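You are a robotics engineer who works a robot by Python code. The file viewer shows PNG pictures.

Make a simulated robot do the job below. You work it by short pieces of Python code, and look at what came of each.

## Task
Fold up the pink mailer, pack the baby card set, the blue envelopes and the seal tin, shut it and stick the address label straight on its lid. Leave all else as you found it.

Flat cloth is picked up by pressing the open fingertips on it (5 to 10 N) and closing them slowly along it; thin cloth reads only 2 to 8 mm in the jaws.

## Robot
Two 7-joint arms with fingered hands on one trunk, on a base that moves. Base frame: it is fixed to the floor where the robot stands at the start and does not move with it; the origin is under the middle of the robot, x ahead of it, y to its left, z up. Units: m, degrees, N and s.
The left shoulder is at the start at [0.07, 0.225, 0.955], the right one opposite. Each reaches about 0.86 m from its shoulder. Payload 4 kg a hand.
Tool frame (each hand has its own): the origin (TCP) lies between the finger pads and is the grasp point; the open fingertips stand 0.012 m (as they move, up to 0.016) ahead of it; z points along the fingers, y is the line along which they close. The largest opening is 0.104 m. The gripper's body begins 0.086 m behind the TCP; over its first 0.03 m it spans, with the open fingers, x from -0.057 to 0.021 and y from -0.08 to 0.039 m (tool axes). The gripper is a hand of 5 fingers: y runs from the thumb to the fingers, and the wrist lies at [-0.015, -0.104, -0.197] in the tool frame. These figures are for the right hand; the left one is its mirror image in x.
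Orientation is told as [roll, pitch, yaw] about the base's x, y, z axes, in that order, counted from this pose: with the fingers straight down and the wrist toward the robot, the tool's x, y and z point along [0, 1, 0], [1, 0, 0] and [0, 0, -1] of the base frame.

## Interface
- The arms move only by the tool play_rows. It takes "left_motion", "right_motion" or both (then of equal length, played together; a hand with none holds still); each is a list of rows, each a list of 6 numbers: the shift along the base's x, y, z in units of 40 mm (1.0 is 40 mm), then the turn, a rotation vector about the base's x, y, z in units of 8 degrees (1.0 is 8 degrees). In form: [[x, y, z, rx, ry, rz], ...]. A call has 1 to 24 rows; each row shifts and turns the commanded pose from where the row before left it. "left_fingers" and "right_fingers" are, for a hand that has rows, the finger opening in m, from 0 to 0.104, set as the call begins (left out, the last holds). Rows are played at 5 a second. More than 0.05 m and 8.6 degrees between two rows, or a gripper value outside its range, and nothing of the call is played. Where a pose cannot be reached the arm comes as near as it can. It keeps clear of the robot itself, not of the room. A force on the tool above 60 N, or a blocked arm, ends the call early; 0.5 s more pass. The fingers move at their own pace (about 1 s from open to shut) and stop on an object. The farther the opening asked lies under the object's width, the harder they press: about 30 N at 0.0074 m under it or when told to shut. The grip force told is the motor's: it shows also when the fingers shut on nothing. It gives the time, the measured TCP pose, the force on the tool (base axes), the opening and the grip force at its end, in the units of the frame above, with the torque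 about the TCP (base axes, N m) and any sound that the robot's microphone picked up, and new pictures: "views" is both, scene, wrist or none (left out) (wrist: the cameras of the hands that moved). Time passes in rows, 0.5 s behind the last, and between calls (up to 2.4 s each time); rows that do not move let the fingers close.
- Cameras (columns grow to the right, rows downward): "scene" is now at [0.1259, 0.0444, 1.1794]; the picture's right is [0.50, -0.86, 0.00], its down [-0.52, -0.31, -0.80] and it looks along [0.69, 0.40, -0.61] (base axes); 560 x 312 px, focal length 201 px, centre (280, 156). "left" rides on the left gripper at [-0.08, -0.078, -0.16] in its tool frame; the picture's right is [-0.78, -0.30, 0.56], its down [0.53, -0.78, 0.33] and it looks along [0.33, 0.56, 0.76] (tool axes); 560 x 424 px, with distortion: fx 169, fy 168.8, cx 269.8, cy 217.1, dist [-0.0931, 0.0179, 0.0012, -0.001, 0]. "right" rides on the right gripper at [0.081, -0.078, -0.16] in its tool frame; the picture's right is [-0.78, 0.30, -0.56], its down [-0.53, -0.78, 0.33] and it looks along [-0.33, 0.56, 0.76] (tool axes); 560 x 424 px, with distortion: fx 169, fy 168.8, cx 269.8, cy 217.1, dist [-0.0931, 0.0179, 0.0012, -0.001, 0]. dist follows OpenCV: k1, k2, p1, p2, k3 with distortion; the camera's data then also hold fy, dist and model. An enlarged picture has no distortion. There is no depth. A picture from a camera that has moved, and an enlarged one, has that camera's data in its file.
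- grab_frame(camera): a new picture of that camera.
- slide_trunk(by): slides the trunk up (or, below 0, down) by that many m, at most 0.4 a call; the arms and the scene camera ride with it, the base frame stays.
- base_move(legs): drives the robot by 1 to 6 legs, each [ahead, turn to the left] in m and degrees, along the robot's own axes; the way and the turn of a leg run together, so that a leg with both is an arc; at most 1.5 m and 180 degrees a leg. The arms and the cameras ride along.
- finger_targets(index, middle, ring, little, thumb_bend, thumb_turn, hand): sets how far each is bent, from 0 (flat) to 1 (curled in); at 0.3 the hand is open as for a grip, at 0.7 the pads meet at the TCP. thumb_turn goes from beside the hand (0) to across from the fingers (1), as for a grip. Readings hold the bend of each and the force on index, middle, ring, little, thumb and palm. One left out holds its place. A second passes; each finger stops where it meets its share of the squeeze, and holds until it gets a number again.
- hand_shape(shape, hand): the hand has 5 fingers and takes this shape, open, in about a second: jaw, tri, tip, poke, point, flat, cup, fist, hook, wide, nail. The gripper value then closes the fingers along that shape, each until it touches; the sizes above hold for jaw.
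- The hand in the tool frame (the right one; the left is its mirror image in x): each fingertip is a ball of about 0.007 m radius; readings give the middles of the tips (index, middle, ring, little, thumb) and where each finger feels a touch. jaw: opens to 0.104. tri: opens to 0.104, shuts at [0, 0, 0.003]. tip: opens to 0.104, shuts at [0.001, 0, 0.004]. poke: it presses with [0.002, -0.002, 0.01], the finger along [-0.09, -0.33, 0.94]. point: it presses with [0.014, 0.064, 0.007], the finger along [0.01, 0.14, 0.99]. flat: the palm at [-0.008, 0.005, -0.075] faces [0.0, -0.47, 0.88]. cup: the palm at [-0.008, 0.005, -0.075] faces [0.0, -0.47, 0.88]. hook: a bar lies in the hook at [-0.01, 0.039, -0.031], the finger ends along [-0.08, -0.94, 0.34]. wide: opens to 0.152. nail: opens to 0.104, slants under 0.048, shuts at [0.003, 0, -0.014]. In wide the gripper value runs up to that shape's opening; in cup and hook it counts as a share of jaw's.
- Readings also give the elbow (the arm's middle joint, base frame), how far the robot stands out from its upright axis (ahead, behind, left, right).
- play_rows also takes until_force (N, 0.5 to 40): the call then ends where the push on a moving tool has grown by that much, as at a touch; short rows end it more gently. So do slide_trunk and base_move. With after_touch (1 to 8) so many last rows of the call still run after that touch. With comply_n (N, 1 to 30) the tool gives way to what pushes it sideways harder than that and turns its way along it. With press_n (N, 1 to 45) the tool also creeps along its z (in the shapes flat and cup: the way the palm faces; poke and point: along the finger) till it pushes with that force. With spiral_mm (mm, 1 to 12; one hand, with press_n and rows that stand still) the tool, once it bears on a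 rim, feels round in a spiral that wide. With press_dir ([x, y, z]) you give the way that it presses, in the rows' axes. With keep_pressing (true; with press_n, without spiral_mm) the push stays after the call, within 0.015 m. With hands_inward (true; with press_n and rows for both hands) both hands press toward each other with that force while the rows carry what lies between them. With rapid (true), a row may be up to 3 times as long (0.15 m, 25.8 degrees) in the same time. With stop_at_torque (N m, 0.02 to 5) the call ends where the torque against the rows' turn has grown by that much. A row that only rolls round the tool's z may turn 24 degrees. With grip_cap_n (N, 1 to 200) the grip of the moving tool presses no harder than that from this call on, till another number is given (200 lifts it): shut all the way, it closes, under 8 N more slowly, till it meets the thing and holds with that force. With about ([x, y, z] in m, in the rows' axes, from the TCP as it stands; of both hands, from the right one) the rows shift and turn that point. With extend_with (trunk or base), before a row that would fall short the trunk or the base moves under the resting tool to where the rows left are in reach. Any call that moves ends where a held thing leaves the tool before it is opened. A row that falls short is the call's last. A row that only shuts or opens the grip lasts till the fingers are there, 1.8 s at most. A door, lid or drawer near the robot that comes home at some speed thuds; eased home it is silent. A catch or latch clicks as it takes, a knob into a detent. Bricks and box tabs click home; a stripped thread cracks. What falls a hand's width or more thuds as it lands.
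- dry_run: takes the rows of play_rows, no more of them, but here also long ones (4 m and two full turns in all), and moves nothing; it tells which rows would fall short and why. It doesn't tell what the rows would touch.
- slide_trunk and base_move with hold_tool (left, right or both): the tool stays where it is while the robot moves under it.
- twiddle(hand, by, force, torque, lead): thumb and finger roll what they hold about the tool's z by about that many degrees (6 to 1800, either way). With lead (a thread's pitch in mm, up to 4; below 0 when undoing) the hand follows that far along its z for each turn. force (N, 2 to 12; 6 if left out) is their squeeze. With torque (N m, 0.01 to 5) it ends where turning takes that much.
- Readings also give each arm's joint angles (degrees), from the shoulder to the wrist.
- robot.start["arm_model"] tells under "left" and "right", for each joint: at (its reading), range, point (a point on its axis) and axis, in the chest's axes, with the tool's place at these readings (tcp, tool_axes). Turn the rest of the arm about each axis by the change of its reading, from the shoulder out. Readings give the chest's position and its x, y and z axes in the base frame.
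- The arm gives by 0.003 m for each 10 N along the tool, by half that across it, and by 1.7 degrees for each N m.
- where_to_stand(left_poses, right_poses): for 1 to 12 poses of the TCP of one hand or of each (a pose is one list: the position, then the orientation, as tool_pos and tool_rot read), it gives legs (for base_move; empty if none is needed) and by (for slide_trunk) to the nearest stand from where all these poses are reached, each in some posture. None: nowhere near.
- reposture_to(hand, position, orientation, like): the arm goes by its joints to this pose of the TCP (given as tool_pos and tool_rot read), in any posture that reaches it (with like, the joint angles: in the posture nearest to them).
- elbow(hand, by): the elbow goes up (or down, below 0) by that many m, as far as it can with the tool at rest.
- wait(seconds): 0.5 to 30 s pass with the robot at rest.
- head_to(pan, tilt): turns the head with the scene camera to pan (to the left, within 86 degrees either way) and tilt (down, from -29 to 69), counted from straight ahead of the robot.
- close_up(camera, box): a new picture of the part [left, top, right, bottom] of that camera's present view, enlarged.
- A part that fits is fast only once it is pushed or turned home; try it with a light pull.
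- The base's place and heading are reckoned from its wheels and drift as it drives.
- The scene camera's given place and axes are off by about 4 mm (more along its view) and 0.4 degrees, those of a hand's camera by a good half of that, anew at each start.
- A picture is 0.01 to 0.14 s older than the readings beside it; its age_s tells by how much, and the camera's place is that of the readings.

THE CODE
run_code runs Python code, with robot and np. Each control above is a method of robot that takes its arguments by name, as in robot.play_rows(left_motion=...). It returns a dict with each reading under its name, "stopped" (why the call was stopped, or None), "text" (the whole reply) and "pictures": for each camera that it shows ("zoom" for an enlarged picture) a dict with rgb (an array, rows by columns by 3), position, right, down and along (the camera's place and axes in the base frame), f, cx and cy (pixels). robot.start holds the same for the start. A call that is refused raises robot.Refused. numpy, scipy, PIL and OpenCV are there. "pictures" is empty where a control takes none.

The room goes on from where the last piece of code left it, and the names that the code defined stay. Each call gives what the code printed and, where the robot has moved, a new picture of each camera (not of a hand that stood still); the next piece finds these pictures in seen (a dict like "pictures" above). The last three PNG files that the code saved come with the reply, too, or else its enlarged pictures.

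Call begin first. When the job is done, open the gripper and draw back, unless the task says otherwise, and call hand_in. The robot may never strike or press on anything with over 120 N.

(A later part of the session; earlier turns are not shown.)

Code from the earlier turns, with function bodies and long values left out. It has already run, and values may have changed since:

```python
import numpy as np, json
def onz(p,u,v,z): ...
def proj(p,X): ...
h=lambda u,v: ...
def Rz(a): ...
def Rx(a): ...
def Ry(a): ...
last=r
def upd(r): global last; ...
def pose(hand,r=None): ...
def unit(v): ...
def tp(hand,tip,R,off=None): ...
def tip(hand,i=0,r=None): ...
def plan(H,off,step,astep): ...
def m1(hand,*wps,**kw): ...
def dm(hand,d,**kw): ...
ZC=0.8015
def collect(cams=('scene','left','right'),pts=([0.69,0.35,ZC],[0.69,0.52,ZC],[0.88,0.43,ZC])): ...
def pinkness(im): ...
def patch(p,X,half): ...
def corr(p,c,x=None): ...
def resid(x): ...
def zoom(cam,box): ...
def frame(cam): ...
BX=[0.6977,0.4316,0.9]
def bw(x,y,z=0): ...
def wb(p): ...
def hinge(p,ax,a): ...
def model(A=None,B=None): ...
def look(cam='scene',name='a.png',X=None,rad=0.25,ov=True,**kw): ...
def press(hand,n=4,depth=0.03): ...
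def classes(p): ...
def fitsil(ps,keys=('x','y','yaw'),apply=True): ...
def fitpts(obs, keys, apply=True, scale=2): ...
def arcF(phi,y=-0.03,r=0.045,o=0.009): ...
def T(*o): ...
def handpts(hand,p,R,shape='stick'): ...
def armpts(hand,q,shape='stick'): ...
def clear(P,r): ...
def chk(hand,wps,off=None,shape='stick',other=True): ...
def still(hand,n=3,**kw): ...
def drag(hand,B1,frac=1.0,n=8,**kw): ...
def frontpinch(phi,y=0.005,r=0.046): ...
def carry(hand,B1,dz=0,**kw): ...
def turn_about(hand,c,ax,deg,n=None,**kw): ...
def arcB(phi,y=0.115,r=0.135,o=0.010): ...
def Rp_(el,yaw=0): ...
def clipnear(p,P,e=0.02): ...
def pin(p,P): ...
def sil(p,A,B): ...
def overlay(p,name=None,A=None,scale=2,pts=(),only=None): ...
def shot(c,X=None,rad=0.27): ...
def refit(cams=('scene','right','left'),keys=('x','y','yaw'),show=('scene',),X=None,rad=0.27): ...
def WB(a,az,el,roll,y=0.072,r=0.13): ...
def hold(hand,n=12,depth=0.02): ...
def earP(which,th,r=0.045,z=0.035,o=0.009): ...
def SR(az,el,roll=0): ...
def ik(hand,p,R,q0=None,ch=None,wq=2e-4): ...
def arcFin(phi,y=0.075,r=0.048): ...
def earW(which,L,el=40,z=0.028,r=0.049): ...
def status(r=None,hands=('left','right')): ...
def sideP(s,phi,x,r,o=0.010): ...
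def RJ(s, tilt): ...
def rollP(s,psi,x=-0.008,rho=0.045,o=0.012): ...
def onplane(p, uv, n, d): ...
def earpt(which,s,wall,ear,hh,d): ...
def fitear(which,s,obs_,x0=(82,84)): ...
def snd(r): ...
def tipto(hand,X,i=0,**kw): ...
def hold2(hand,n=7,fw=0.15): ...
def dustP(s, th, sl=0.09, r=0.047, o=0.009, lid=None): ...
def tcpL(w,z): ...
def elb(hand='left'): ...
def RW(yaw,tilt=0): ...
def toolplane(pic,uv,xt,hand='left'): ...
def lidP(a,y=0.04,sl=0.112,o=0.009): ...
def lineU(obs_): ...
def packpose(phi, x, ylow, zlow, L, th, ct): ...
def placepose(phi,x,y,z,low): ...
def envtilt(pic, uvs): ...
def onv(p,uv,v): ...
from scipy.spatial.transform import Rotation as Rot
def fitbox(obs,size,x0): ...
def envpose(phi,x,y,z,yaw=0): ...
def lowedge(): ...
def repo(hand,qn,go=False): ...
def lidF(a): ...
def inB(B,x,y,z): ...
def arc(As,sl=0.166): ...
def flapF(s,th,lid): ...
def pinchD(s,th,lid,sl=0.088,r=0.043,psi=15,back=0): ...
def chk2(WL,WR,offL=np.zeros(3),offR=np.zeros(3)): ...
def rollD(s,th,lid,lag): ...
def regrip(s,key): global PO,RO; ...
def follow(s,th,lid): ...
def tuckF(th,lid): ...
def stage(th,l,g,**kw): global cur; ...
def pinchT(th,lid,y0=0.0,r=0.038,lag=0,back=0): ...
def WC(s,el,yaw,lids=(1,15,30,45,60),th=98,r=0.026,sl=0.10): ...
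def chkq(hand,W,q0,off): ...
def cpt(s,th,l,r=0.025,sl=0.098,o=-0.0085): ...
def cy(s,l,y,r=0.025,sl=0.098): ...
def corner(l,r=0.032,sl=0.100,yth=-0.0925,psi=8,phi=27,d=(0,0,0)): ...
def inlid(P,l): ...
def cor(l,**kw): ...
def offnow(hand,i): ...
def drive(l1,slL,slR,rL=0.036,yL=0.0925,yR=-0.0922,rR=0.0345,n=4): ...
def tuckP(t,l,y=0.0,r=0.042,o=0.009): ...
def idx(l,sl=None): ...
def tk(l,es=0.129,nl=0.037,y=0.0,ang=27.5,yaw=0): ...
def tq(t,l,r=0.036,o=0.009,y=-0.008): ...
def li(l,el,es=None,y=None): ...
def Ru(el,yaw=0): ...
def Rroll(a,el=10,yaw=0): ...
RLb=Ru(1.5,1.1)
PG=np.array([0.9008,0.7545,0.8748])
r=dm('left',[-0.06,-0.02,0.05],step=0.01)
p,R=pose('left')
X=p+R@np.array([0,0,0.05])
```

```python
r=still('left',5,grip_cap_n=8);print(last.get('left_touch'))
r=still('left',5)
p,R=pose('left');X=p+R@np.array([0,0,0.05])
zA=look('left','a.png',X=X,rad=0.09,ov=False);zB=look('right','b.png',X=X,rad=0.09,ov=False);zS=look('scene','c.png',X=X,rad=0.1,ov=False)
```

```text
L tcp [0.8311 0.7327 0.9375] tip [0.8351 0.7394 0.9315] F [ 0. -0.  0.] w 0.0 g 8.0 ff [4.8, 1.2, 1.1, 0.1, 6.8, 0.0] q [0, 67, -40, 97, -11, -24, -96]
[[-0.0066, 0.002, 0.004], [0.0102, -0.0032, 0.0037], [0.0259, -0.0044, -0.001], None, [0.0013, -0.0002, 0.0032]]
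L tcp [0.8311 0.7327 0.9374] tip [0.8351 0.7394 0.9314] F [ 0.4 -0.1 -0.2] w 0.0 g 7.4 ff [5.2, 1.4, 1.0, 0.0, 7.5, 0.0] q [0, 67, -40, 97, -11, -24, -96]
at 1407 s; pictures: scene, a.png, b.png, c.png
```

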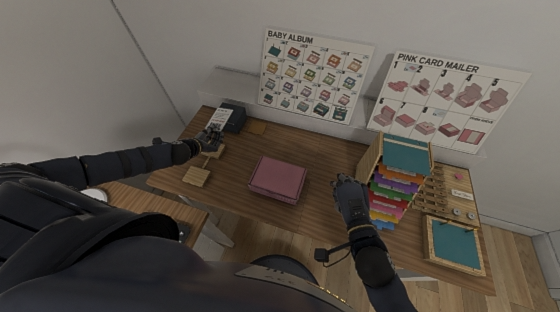

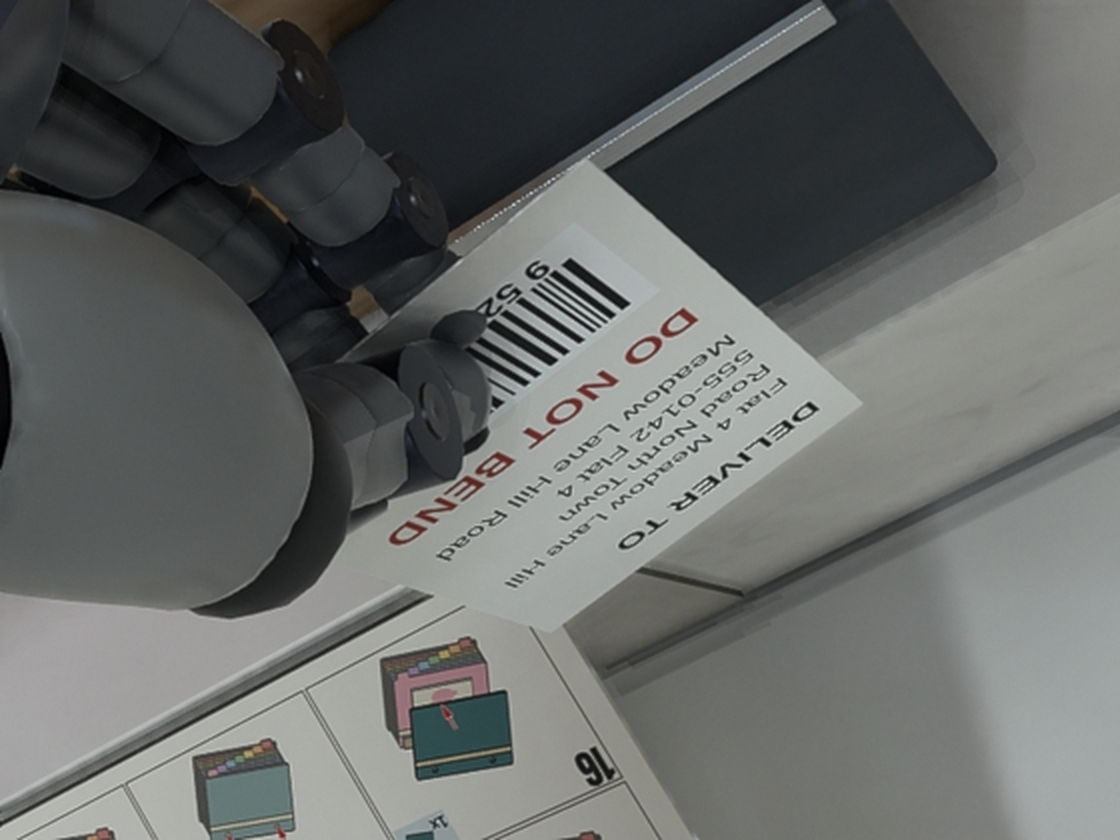

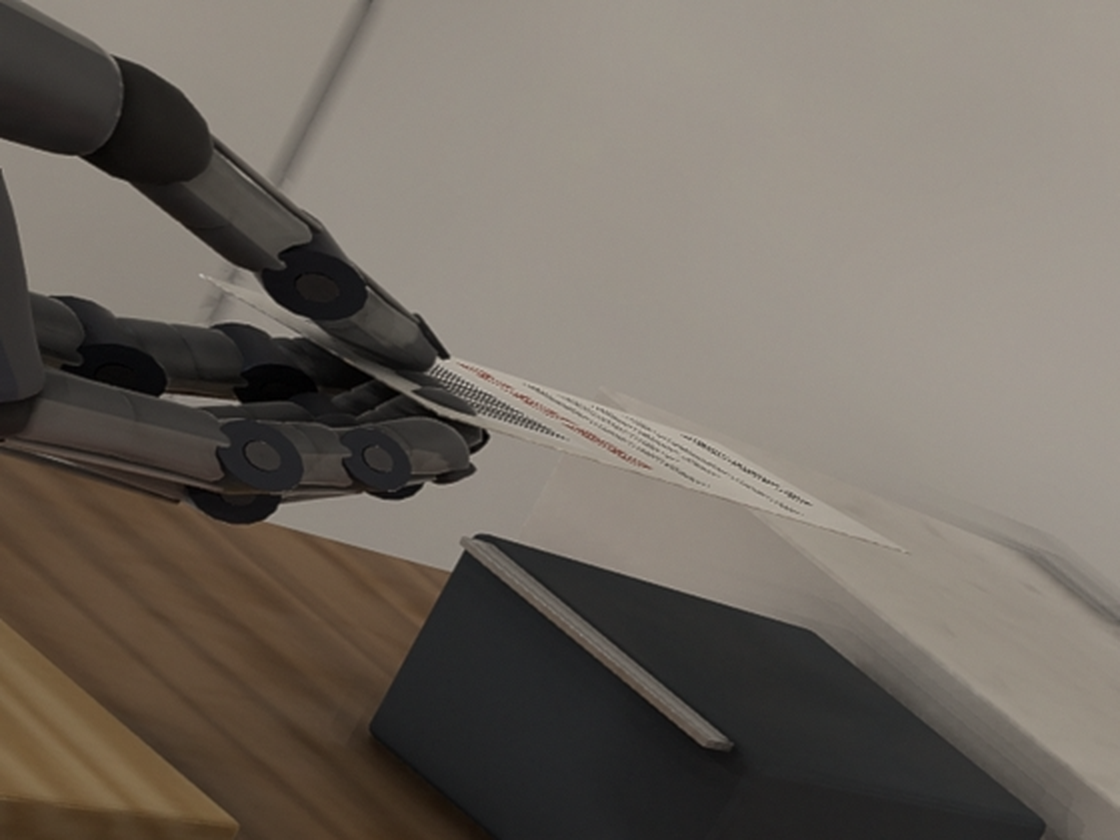

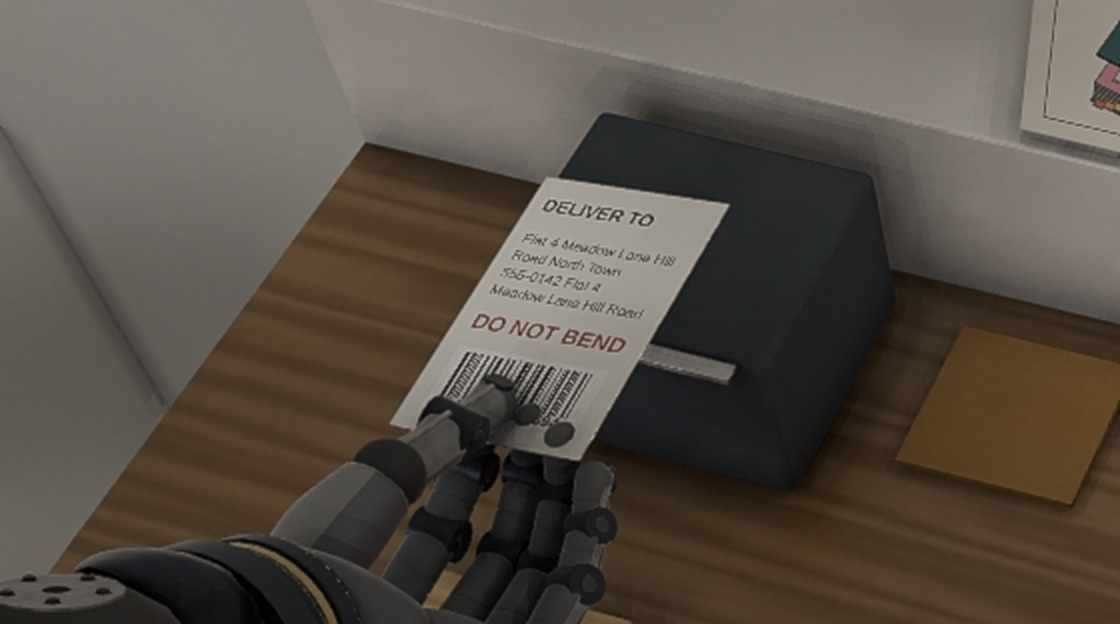

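```python
from scipy.optimize import least_squares
LP={'FL':np.array([-0.057,0.038,0]),'FR':np.array([-0.057,-0.038,0]),'BR':np.array([0.057,-0.038,0]),'BL':np.array([0.057,0.038,0])}
def fitlabel(obs,c0,R0_=np.eye(3)):
    def f(x):
        Rr=Rot.from_rotvec(x[3:]).as_matrix()@R0_
        return np.concatenate([(proj(p,x[:3]+Rr@LP[n])[0]-np.array(h(*uv)))*np.linalg.norm(x[:3]-p['position'])/p['f']*1000 for p,D in obs for n,uv in D.items()])
    s=least_squares(f,np.r_[c0,0,0,0]);Rr=Rot.from_rotvec(s.x[3:]).as_matrix()@R0_
    print('centre',s.x[:3].round(4),'box',wb(s.x[:3]).round(4),'ypr',Rot.from_matrix(Rr).as_euler('ZYX',degrees=True).round(1),'res mm',s.fun.round(1))
    return s.x[:3],Rr
cL,RLa=fitlabel([(zA,{'FL':(590,158),'BL':(864,403),'BR':(553,632)}),(zB,{'FL':(199,274),'BR':(911,552)}),(zS,{'FL':(390,424),'FR':(581,461),'BR':(729,205),'BL':(545,178)})],X)
def grab(cL,RLa):
    global cT,RTl
    p,R=pose('left');cT=R.T@(cL-p);RTl=R.T@RLa
grab(cL,RLa);print(cT.round(4),RTl.round(3))
def place(far,tilt,yaw=None,roll=0):
    # far: world position of the middle of the label's far edge; tilt: far end lower by this angle
    Rl_=Rz(BX[2] if yaw is None else yaw)@Ry(tilt)@Rx(roll);c=far-Rl_@np.array([0.057,0,0]);R=Rl_@RTl.T
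    return c-R@cT,R
for t in (8,11,14):
    p,R=place(bw(0.058,-0.02,0.0665),t)
    print(t,wb(p).round(3),'el',np.degrees(np.arcsin(-R[2,2])).round(1),[wb(p+R@np.array(v)).round(3) for v in ([0.0,0.008,0.004],[0,0.018,-0.012],[0,0.03,-0.032],[0,0.035,-0.075])])
Wl=[(np.array([0.80,0.66,0.98]),Ru(8,0)),place(bw(0.06,0.06,0.14),6),place(bw(0.058,-0.02,0.11),11),place(bw(0.058,-0.02,0.067),12)]
chk2(Wl,[pose('right')])
```

```text
centre [0.8816 0.7325 0.9406] box [0.1313 0.3021 0.1391] ypr [-0.7 -5.1 -8.6] res mm [-1.9 -1.5 -0.6 -0.5 -1.1 -1.4 -0.1 -1.  -0.4 -0.4  0.6 -1.2 -0.1 -0.5
  0.2 -1.1  0.8 -2.1]
[ 0.001  -0.0043  0.0505] [[ 0.027 -0.987 -0.156]
 [-0.112  0.152 -0.982]
 [ 0.993  0.044 -0.106]]
8 [-0.048 -0.021  0.083] el 14.1 [array([-0.047, -0.019,  0.074]), array([-0.064, -0.018,  0.068]), array([-0.087, -0.017,  0.062]), array([-0.13 , -0.019,  0.067])]
11 [-0.047 -0.021  0.088] el 17.1 [array([-0.046, -0.019,  0.08 ]), array([-0.064, -0.018,  0.075]), array([-0.087, -0.017,  0.069]), array([-0.129, -0.019,  0.077])]
14 [-0.046 -0.021  0.094] el 20.1 [array([-0.045, -0.019,  0.085]), array([-0.064, -0.018,  0.081]), array([-0.087, -0.017,  0.077]), array([-0.129, -0.019,  0.087])]
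[4, 72, -44, 117, 5, -42, -105] [-22, 22, -33, 129, -32, -21, 37] 0.000 0.000 gap 0.346 (np.int64(12), np.int64(13)) {} {}
[2, 44, -58, 128, -18, -82, -113] [-22, 22, -33, 129, -32, -21, 37] 0.000 0.000 gap 0.138 (np.int64(12), np.int64(13)) {} {}
[6, 28, -62, 121, -17, -90, -118] [-22, 22, -33, 129, -32, -21, 37] 0.000 0.000 gap 0.063 (np.int64(12), np.int64(13)) {} {}
[5, 28, -63, 114, -18, -84, -115] [-22, 22, -33, 129, -32, -21, 37] 0.000 0.000 gap 0.070 (np.int64(12), np.int64(13)) {} {}
at 1407 s; pictures: none, as the robot has not moved
```

```python
upd(robot.hand_shape(shape='poke',hand='right'));still('right',4,right_fingers=0.0,grip_cap_n=30);oI=offnow('right',0);print(oI,np.round(last['right_fingertips'],3))
RP=Rp_(60,55)
WR=[(bw(0.02,-0.15,0.20),Rp_(52,38)),(bw(0.085,-0.085,0.15),RP)]
chk2([place(bw(0.058,-0.02,0.11),11),place(bw(0.058,-0.02,0.11),11),place(bw(0.058,-0.02,0.067),13)],WR+[(bw(0.054,-0.02,0.075),RP)],np.zeros(3),oI)
m1('right',*WR,off=oI,step=0.02,astep=5)
m1('left',(np.array([0.80,0.66,0.98]),Ru(8,0)),place(bw(0.06,0.06,0.14),6),place(bw(0.058,-0.02,0.095),12),off='tcp',step=0.015,astep=4)
X=bw(0,-0.02,0.09)
zA=look('left','a.png',X=X,rad=0.14,ov=False);zB=look('right','b.png',X=X,rad=0.13,ov=False);zS=look('scene','c.png',X=X,rad=0.14,ov=False)
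```

```text
R tcp [0.695  0.2489 1.0289] tip [0.6958 0.253  1.0269] F [-0.1  0.1 -0.3] w 0.0 g 0.0 ff [0.1, 0.1, 0.1, 0.0, 0.1, 0.0] q [-22, 22, -33, 129, -32, -21, 37]
[0.0034 0.0003 0.0031] [[ 0.003  0.     0.003]
 [-0.008 -0.003 -0.047]
 [-0.025 -0.006 -0.055]
 [-0.037 -0.008 -0.061]
 [ 0.006 -0.003 -0.042]]
[4, 27, -60, 121, -19, -90, -120] [9, 33, -48, 116, -5, -25, 34] 0.000 0.000 gap 0.070 (np.int64(12), np.int64(13)) {} {}
[4, 27, -60, 121, -19, -90, -120] [46, 28, -82, 89, 22, -11, 32] 0.000 0.000 gap 0.089 (np.int64(16), np.int64(13)) {} {'rack3': (0.016, 12)}
[4, 27, -60, 114, -18, -84, -118] [33, 15, -75, 76, 11, -9, 28] 0.000 0.000 gap 0.015 (np.int64(16), np.int64(13)) {} {}
R tcp [0.8363 0.3426 0.9546] tip [0.8346 0.3461 0.9521] F [ 0.2  0.1 -0.5] w 0.0 g 0.0 ff [0.0, 0.0, 0.1, 0.0, 0.0, 0.0] q [46, 28, -81, 88, 25, -11, 28]
L tcp [0.6996 0.4109 0.9169] tip [0.7019 0.4185 0.911 ] F [-0.5  0.7 -0.2] w 0.0 g 7.6 ff [4.0, 1.3, 0.6, 0.1, 6.0, 0.0] q [7, 28, -63, 118, -17, -89, -116]
at 1418 s; pictures: scene, right, left, a.png, b.png, c.png
```

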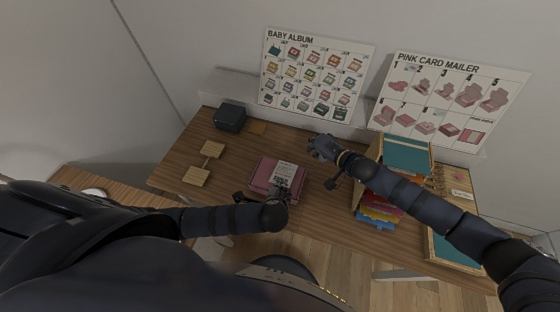

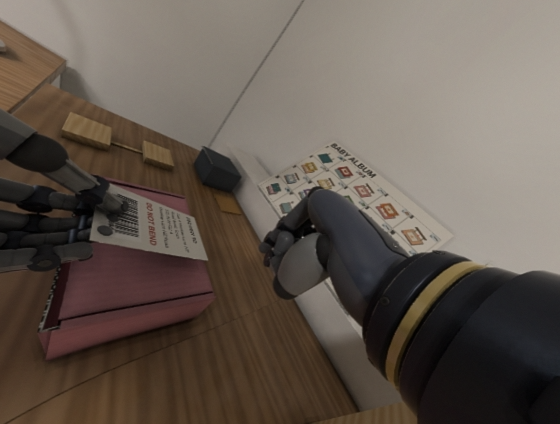

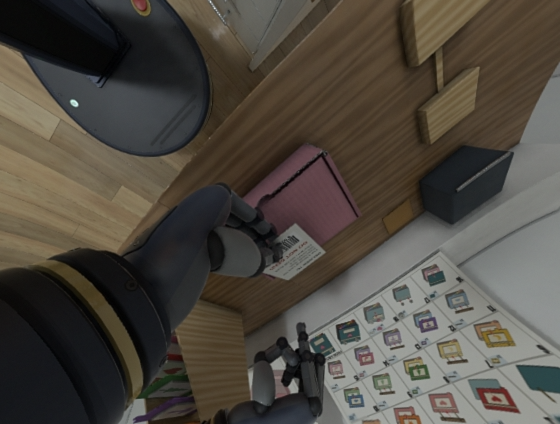

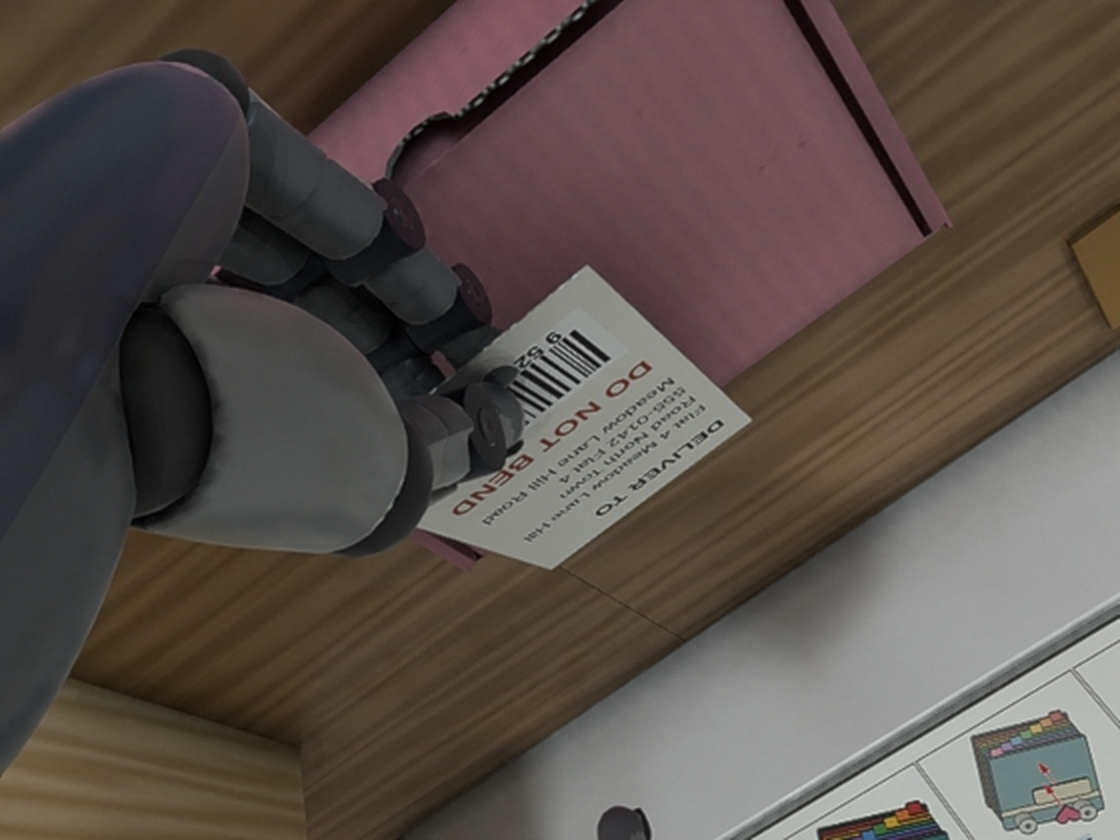

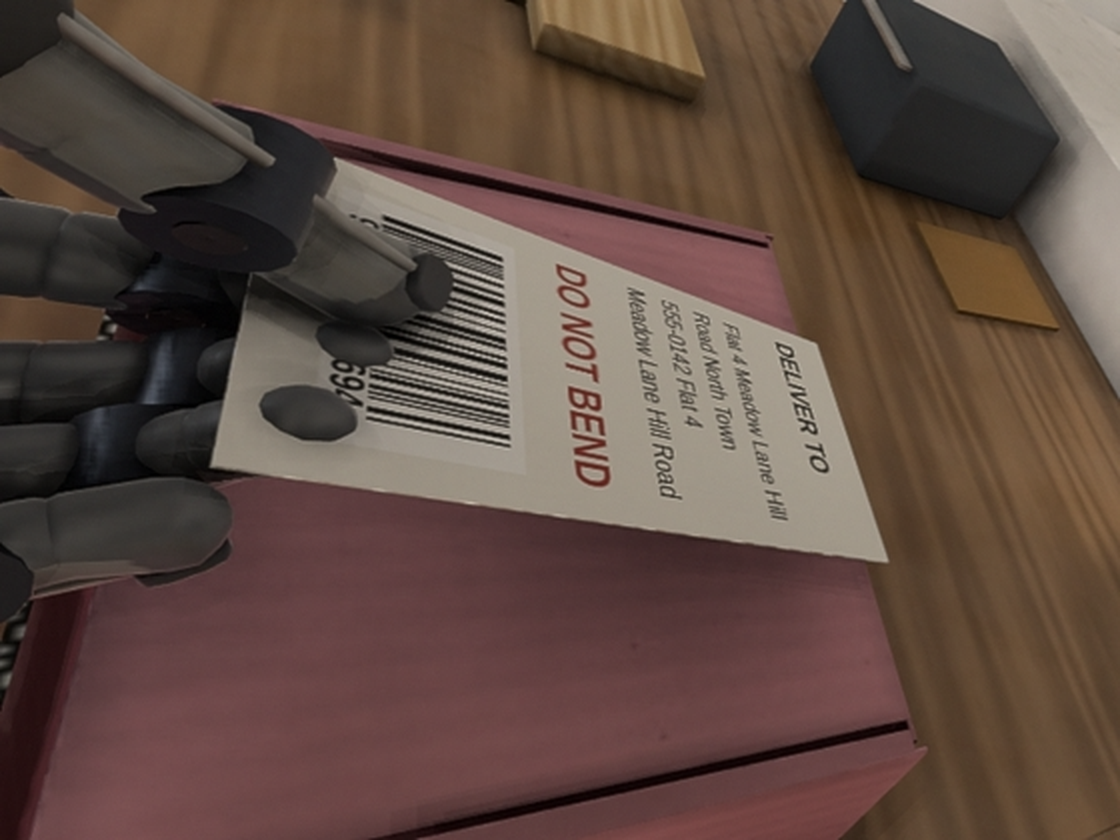

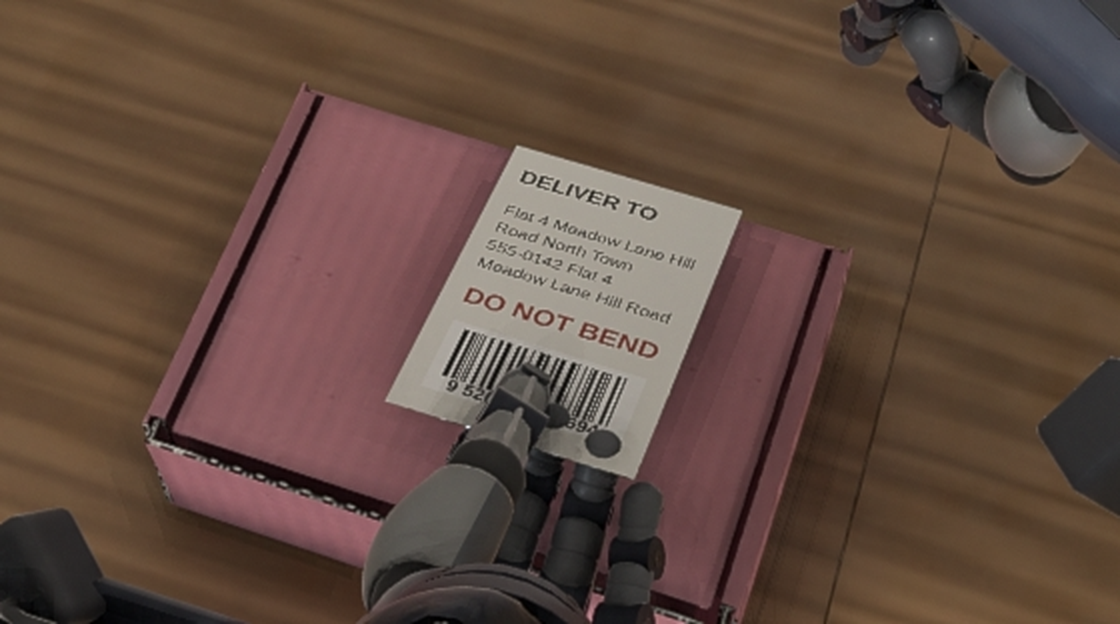

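```python
cL,RLa=fitlabel([(zA,{'FL':(587,265),'BL':(752,420),'BR':(552,570)}),(zB,{'FR':(210,467),'BR':(889,561),'BL':(816,342)}),(zS,{'FL':(385,401),'FR':(635,478),'BR':(742,211),'BL':(516,145)})],X)
print({n:wb(cL+RLa@v).round(4) for n,v in LP.items()})
bl,e=T((zS,323,97),(zA,921,237),(zB,768,247));print('lid BL',wb(bl).round(4),e)
br,e=T((zS,824,251),(zB,905,720));print('lid BR',wb(br).round(4),e)
for n,uv in (('BL',(323,97)),('BR',(824,251)),('FL',(171,432)),('FR',(711,609))):
    print(n,[wb(onz(zS,*h(*uv),ZC+z)).round(4) for z in (0.062,0.066)])
print(clear(*armpts('right',last['right_joint angles'],'x')))
grab(cL,RLa);print(cT.round(4))
for el,yw in ((72,55),(75,62),(68,45)):
    chk2([place(bw(0.058,-0.02,0.067),13)],[(bw(0.075,-0.05,0.12),Rp_(el,yw)),(bw(0.054,-0.02,0.075),Rp_(el,yw))],np.zeros(3),oI)
```

```text
centre [0.7473 0.4101 0.9055] box [-0.0002 -0.0214  0.104 ] ypr [-1.4 14.  -1.9] res mm [-1.2  0.1 -0.2 -0.2 -0.2 -0.5 -0.4 -0.2 -0.1  0.3  0.1  0.3  0.2 -0.9
 -0.4 -0.5 -0.3 -1.  -0.  -0.7]
{'FL': array([-0.0552,  0.0174,  0.1165]), 'FR': array([-0.0558, -0.0585,  0.119 ]), 'BR': array([ 0.0548, -0.0603,  0.0914]), 'BL': array([0.0554, 0.0157, 0.0889])}
lid BL [0.065  0.088  0.0648] [0.0004, 0.0004, 0.0003]
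lid BR [ 0.0635 -0.0885  0.0662] [0.0007, 0.0007]
BL [array([0.0664, 0.0892, 0.062 ]), array([0.0641, 0.088 , 0.066 ])]
BR [array([ 0.0651, -0.0882,  0.062 ]), array([ 0.0628, -0.0884,  0.066 ])]
FL [array([-0.065 ,  0.0882,  0.062 ]), array([-0.0665,  0.087 ,  0.066 ])]
FR [array([-0.0648, -0.0884,  0.062 ]), array([-0.0663, -0.0886,  0.066 ])]
{'rack3': (0.015, 12)}
[ 0.002  -0.0042  0.0488]
[6, 27, -64, 113, -20, -86, -114] [51, 20, -87, 84, 31, -24, 28] 0.000 0.000 gap 0.066 (np.int64(16), np.int64(13)) {} {}
[6, 27, -64, 113, -20, -86, -114] [44, 14, -85, 78, 23, -22, 28] 0.000 0.000 gap 0.016 (np.int64(16), np.int64(13)) {} {}
[6, 27, -64, 113, -20, -86, -114] [57, 19, -93, 81, 52, -21, 10] 0.000 0.000 gap 0.084 (np.int64(16), np.int64(13)) {} {}
[6, 27, -64, 113, -20, -86, -114] [50, 13, -91, 75, 45, -20, 11] 0.000 0.000 gap 0.034 (np.int64(16), np.int64(13)) {} {}
[6, 27, -64, 113, -20, -86, -114] [37, 18, -73, 88, 11, -31, 36] 0.000 0.000 gap 0.040 (np.int64(16), np.int64(13)) {} {}
[6, 27, -64, 113, -20, -86, -114] [31, 12, -72, 81, 2, -27, 37] 0.000 0.000 gap -0.010 (np.int64(16), np.int64(13)) {} {}
at 1418 s; pictures: none, as the robot has not moved
```

```python
RP=Rp_(75,66)
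m1('right',(bw(0.090,-0.065,0.15),Rp_(68,60)),(bw(0.085,-0.045,0.125),RP),off=oI,step=0.012,astep=4)
print(clear(*armpts('right',last['right_joint angles'],'x')))
YAW=-0.7
m1('left',place(bw(0.0565,-0.020,0.071),13.5,yaw=YAW),off='tcp',step=0.005,astep=2)
X=bw(0,-0.02,0.08)
zA=look('left','a.png',X=X,rad=0.14,ov=False);zB=look('right','b.png',X=X,rad=0.13,ov=False);zS=look('scene','c.png',X=X,rad=0.14,ov=False)
```

```text
R tcp [0.8337 0.3852 0.93  ] tip [0.8311 0.3876 0.9271] F [-0.   0.2  1. ] w 0.0 g 0.0 ff [0.1, 0.0, 0.0, 0.1, 0.1, 0.0] q [75, 12, -119, 76, 56, -4, 27]
{}
L tcp [0.6998 0.4142 0.8989] tip [0.7021 0.422  0.8933] F [-0.3 -0.5 -0.6] w 0.0 g 7.9 ff [4.7, 1.0, 1.0, 0.0, 6.7, 0.0] q [6, 28, -64, 114, -19, -87, -115]
at 1421 s; pictures: scene, right, left, a.png, b.png, c.png
```

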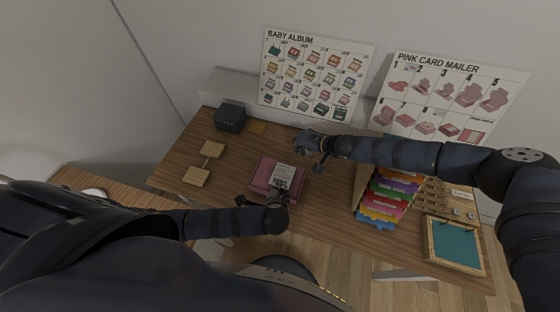

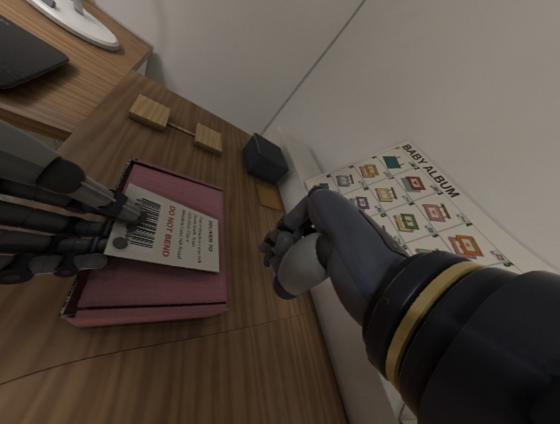

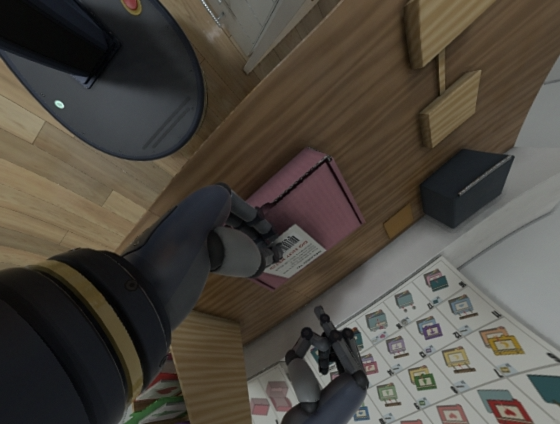

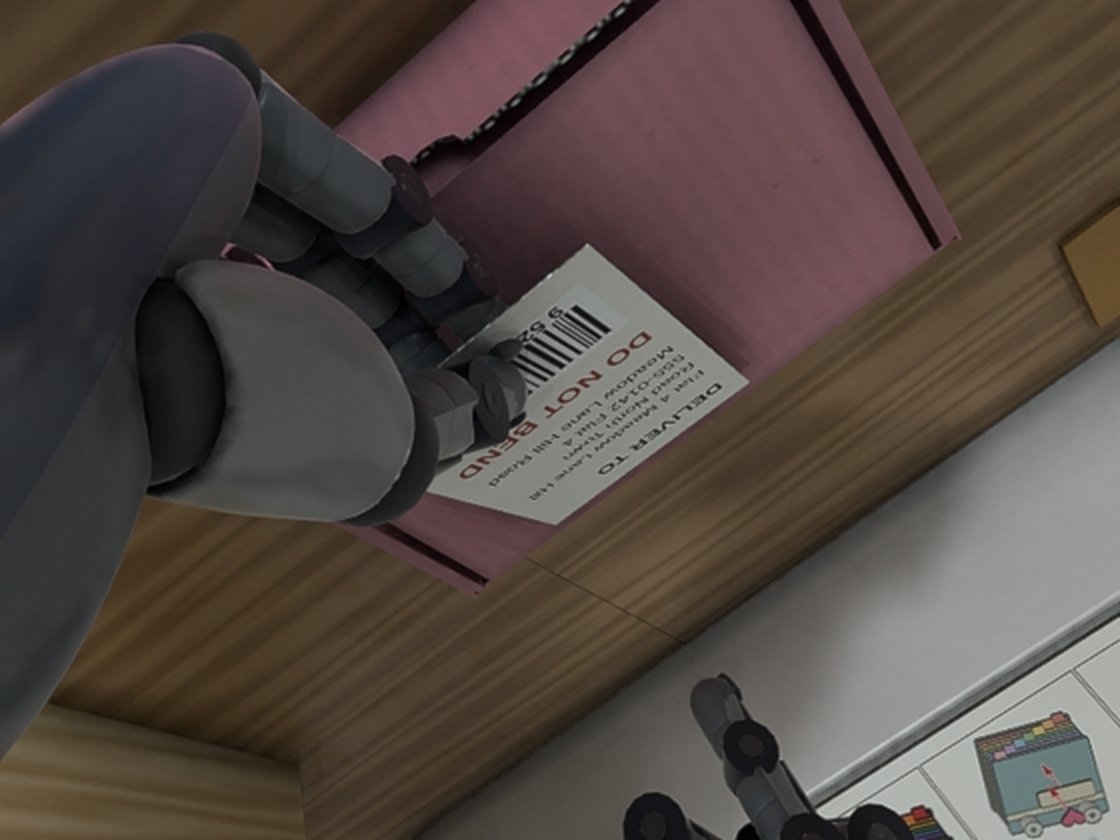

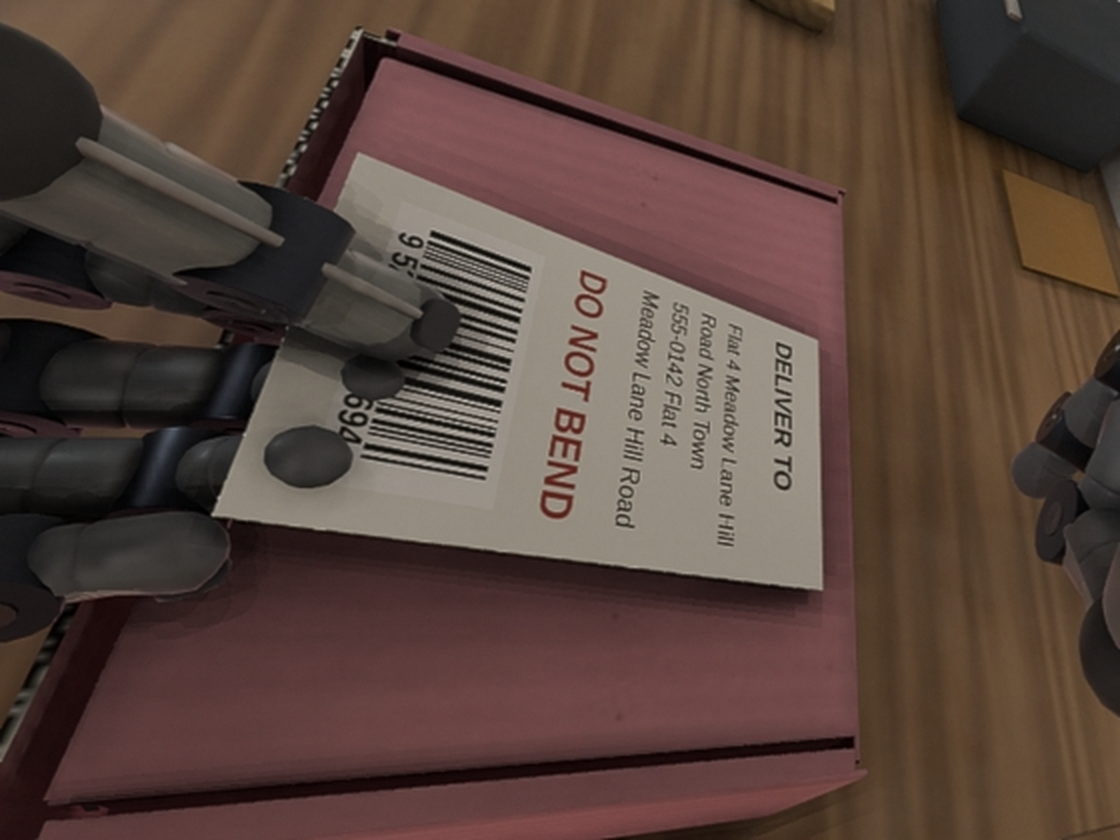

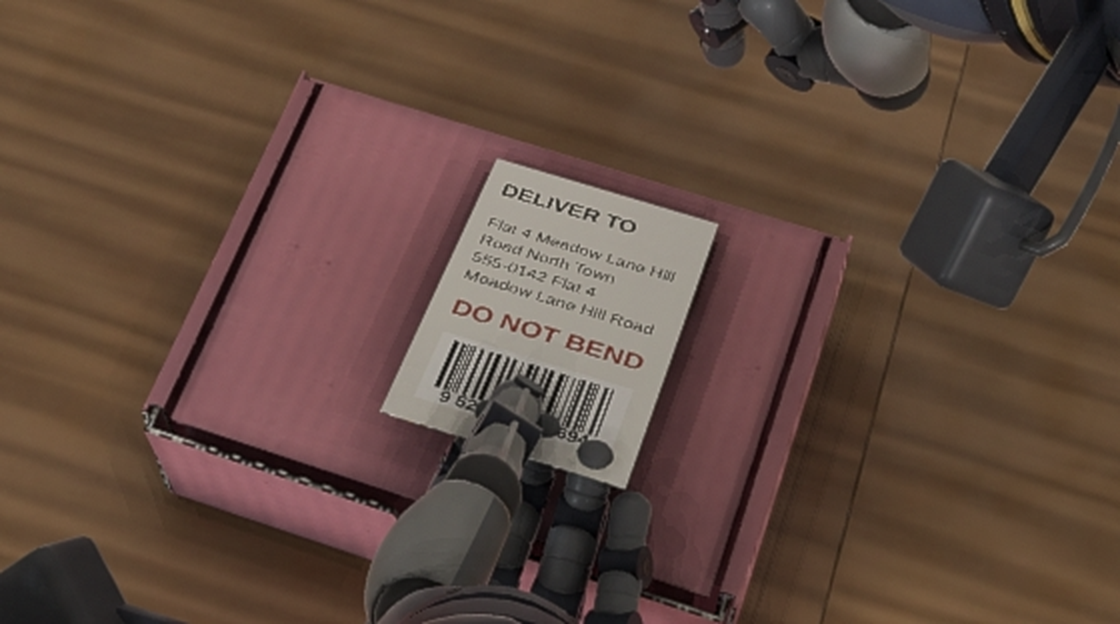

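```python
cL,RLa=fitlabel([(zA,{'FL':(586,243),'BL':(749,382),'BR':(556,524)}),(zB,{'FR':(213,515),'BR':(822,589),'BL':(818,341),'FL':(358,153)}),(zS,{'FL':(380,412),'FR':(625,488),'BR':(718,223),'BL':(498,159)})],X)
print({n:wb(cL+RLa@v).round(4) for n,v in LP.items()})
for n,o in (('BL',((zS,324,85),(zB,838,205),(zA,936,251))),('BR',((zS,823,237),(zB,854,736),(zA,490,579))),('FL',((zS,171,419),(zB,384,57))),('FR',((zS,711,595),(zB,47,803)))):
    v,e=T(*o);print(n,wb(v).round(4),e)
```

```text
centre [0.7482 0.4141 0.8855] box [ 0.0007 -0.0175  0.084 ] ypr [ 0.7 14.8  1.3] res mm [-1.3 -0.6 -0.5 -0.6 -0.7 -0.7 -0.6 -0.3  0.3  0.2  0.4 -0.3  0.2 -0.3
  0.4 -1.1  0.1 -0.7  0.  -0.6 -0.2 -1.1]
{'FL': array([-0.055 ,  0.0193,  0.0994]), 'FR': array([-0.0538, -0.0567,  0.0977]), 'BR': array([ 0.0564, -0.0543,  0.0686]), 'BL': array([0.0552, 0.0217, 0.0703])}
BL [0.0653 0.0876 0.0654] [0.0005, 0.0008, 0.0011]
BR [ 0.0654 -0.0878  0.0647] [0.001, 0.0004, 0.0009]
FL [-0.0636  0.0887  0.0601] [0.0002, 0.0002]
FR [-0.0627 -0.088   0.059 ] [0.0004, 0.0004]
at 1421 s; pictures: none, as the robot has not moved
```

```python
grab(cL,RLa);YAW=-0.45
m1('left',place(bw(0.0575,-0.020,0.0685),14,yaw=YAW),off='tcp',step=0.002,astep=1,hold=1)
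p,R=pose('left');print({n:wb(p+R@(cT+RTl@v)).round(4) for n,v in LP.items()})
r=m1('left',place(bw(0.0575,-0.020,0.0645),14,yaw=YAW),off='tcp',step=0.0015,astep=1,hold=1);print(snd(r))
p,R=pose('left');print({n:wb(p+R@(cT+RTl@v)).round(4) for n,v in LP.items()})
zA=look('left','a.png',X=X,rad=0.14,ov=False);zB=look('right','b.png',X=X,rad=0.13,ov=False);zS=look('scene','c.png',X=X,rad=0.14,ov=False)
```

```text
L tcp [0.6999 0.4124 0.8973] tip [0.7024 0.42   0.8916] F [-1.1  0.7 -0.6] w 0.0 g 8.0 ff [4.7, 0.9, 1.1, 0.0, 6.6, 0.0] q [6, 28, -64, 114, -19, -85, -114]
{'FL': array([-0.0541,  0.0177,  0.0972]), 'FR': array([-0.0545, -0.0583,  0.0966]), 'BR': array([ 0.0561, -0.0588,  0.0688]), 'BL': array([0.0565, 0.0172, 0.0693])}
L tcp [0.7015 0.4122 0.8931] tip [0.704  0.4198 0.8873] F [-2.3  1.3  6. ] w 0.0 g 8.3 ff [4.3, 8.6, 0.4, 0.0, 7.4, 0.1] q [6, 28, -64, 113, -19, -84, -114]
[]
{'FL': array([-0.0527,  0.0175,  0.0925]), 'FR': array([-0.0526, -0.0585,  0.0928]), 'BR': array([ 0.058 , -0.0585,  0.0652]), 'BL': array([0.0579, 0.0175, 0.0649])}
at 1424 s; pictures: scene, left, a.png, b.png, c.png
```

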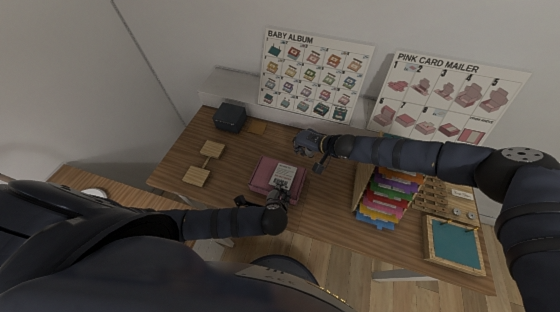

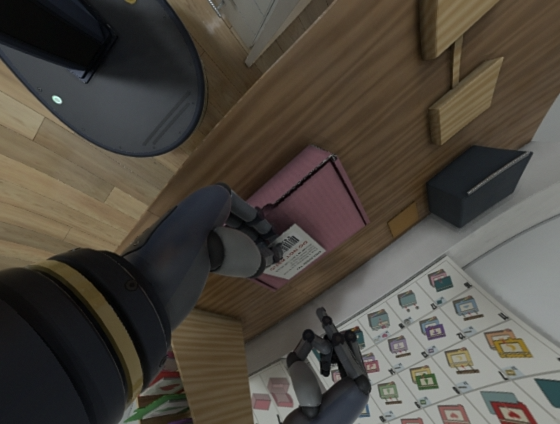

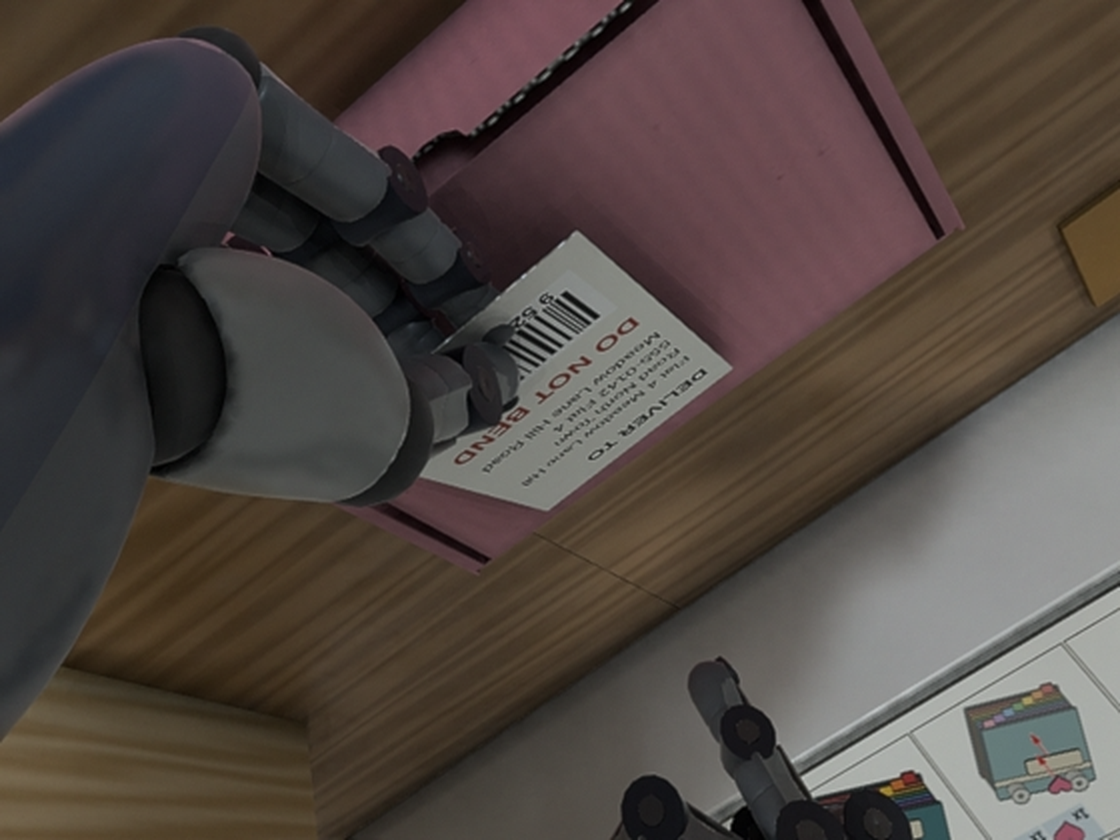

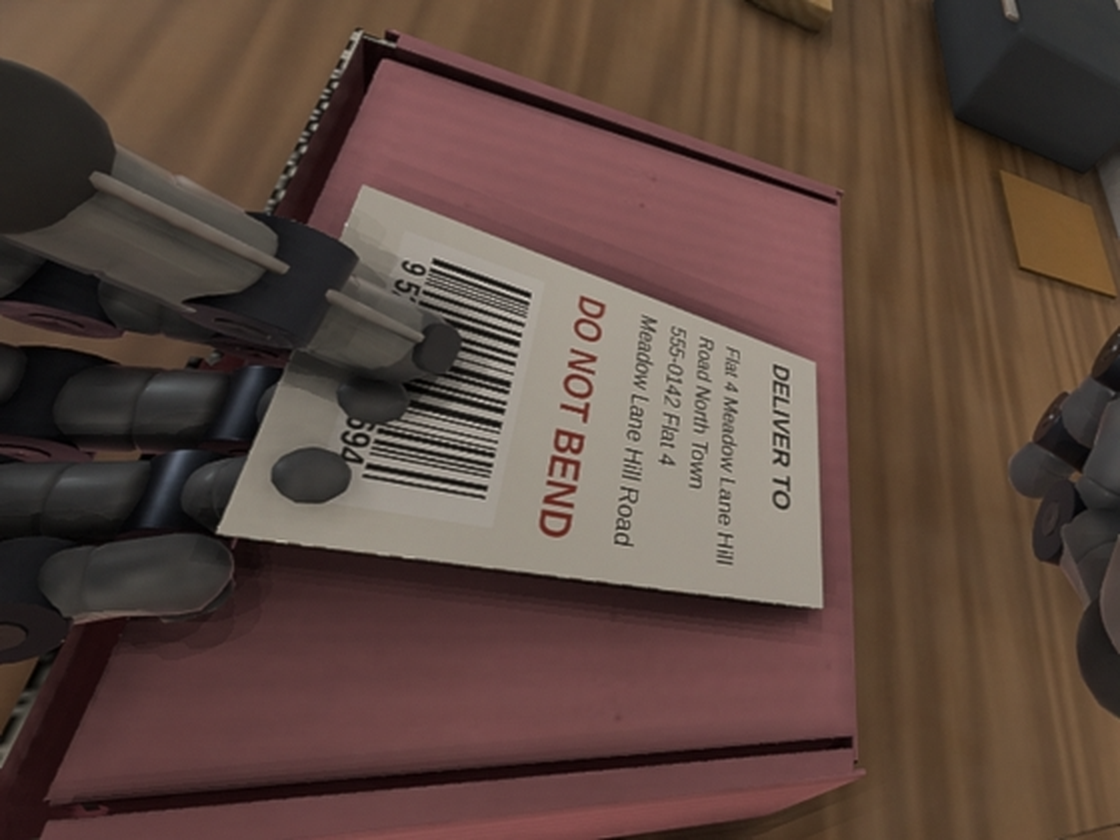

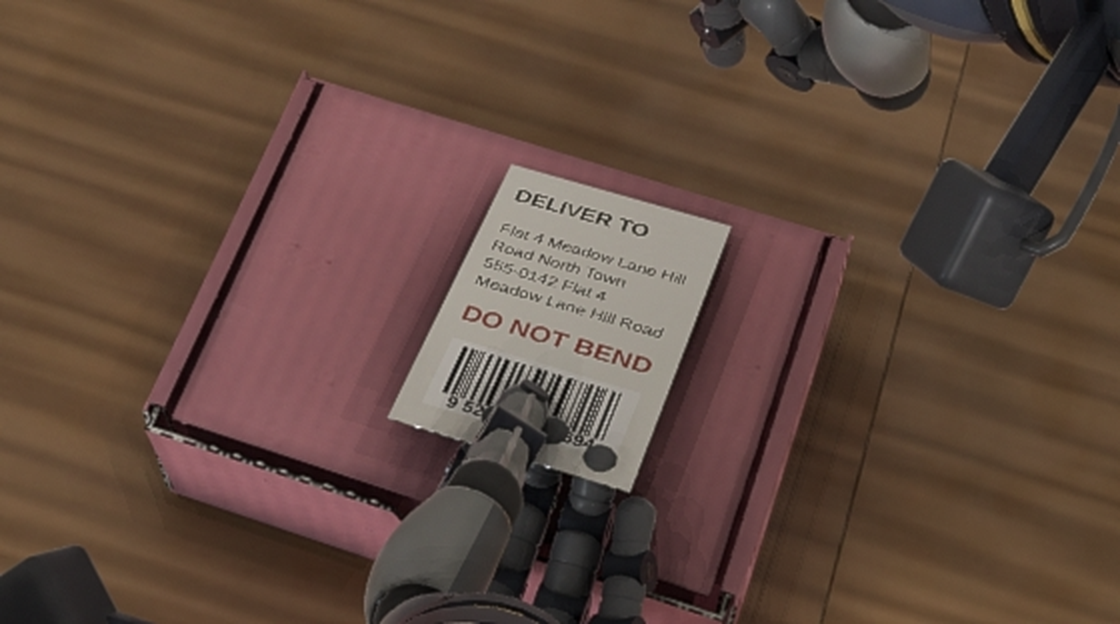

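```python
r=m1('left',place(bw(0.0575,-0.020,0.0642),16,yaw=YAW),off='tcp',step=0.0015,astep=1,hold=1);print(snd(r))
oI=offnow('right',0)
chk2([pose('left')],[(bw(0.054,-0.02,0.09),RP),(bw(0.054,-0.02,0.072),RP)],np.zeros(3),oI)
m1('right',(bw(0.0545,-0.022,0.085),RP),off=oI,step=0.008)
print(wb(tip('right')))
zA=look('left','a.png',X=X,rad=0.14,ov=False);zB=look('right','b.png',X=X,rad=0.13,ov=False);zS=look('scene','c.png',X=X,rad=0.14,ov=False)
```

```text
L tcp [0.7009 0.4122 0.8925] tip [0.7032 0.4202 0.887 ] F [-0.5  0.   0.2] w 0.0 g 8.3 ff [4.0, 1.2, 0.6, 0.0, 6.0, 0.1] q [7, 28, -64, 114, -17, -85, -115]
[]
[7, 28, -64, 114, -17, -85, -115] [64, 12, -109, 75, 44, -11, 27] 0.000 0.000 gap 0.048 (np.int64(16), np.int64(13)) {} {}
[7, 28, -64, 114, -17, -85, -115] [62, 11, -110, 72, 44, -9, 27] 0.000 0.000 gap 0.042 (np.int64(16), np.int64(13)) {} {}
R tcp [0.8062 0.4046 0.8898] tip [0.8035 0.407  0.8869] F [-0.5 -0.9 -0.7] w 0.0 g 0.1 ff [0.0, 0.1, 0.0, 0.1, 0.0, 0.0] q [64, 12, -110, 74, 46, -9, 25]
[ 0.0561 -0.0241  0.0854]
at 1426 s; pictures: scene, right, a.png, b.png, c.png
```

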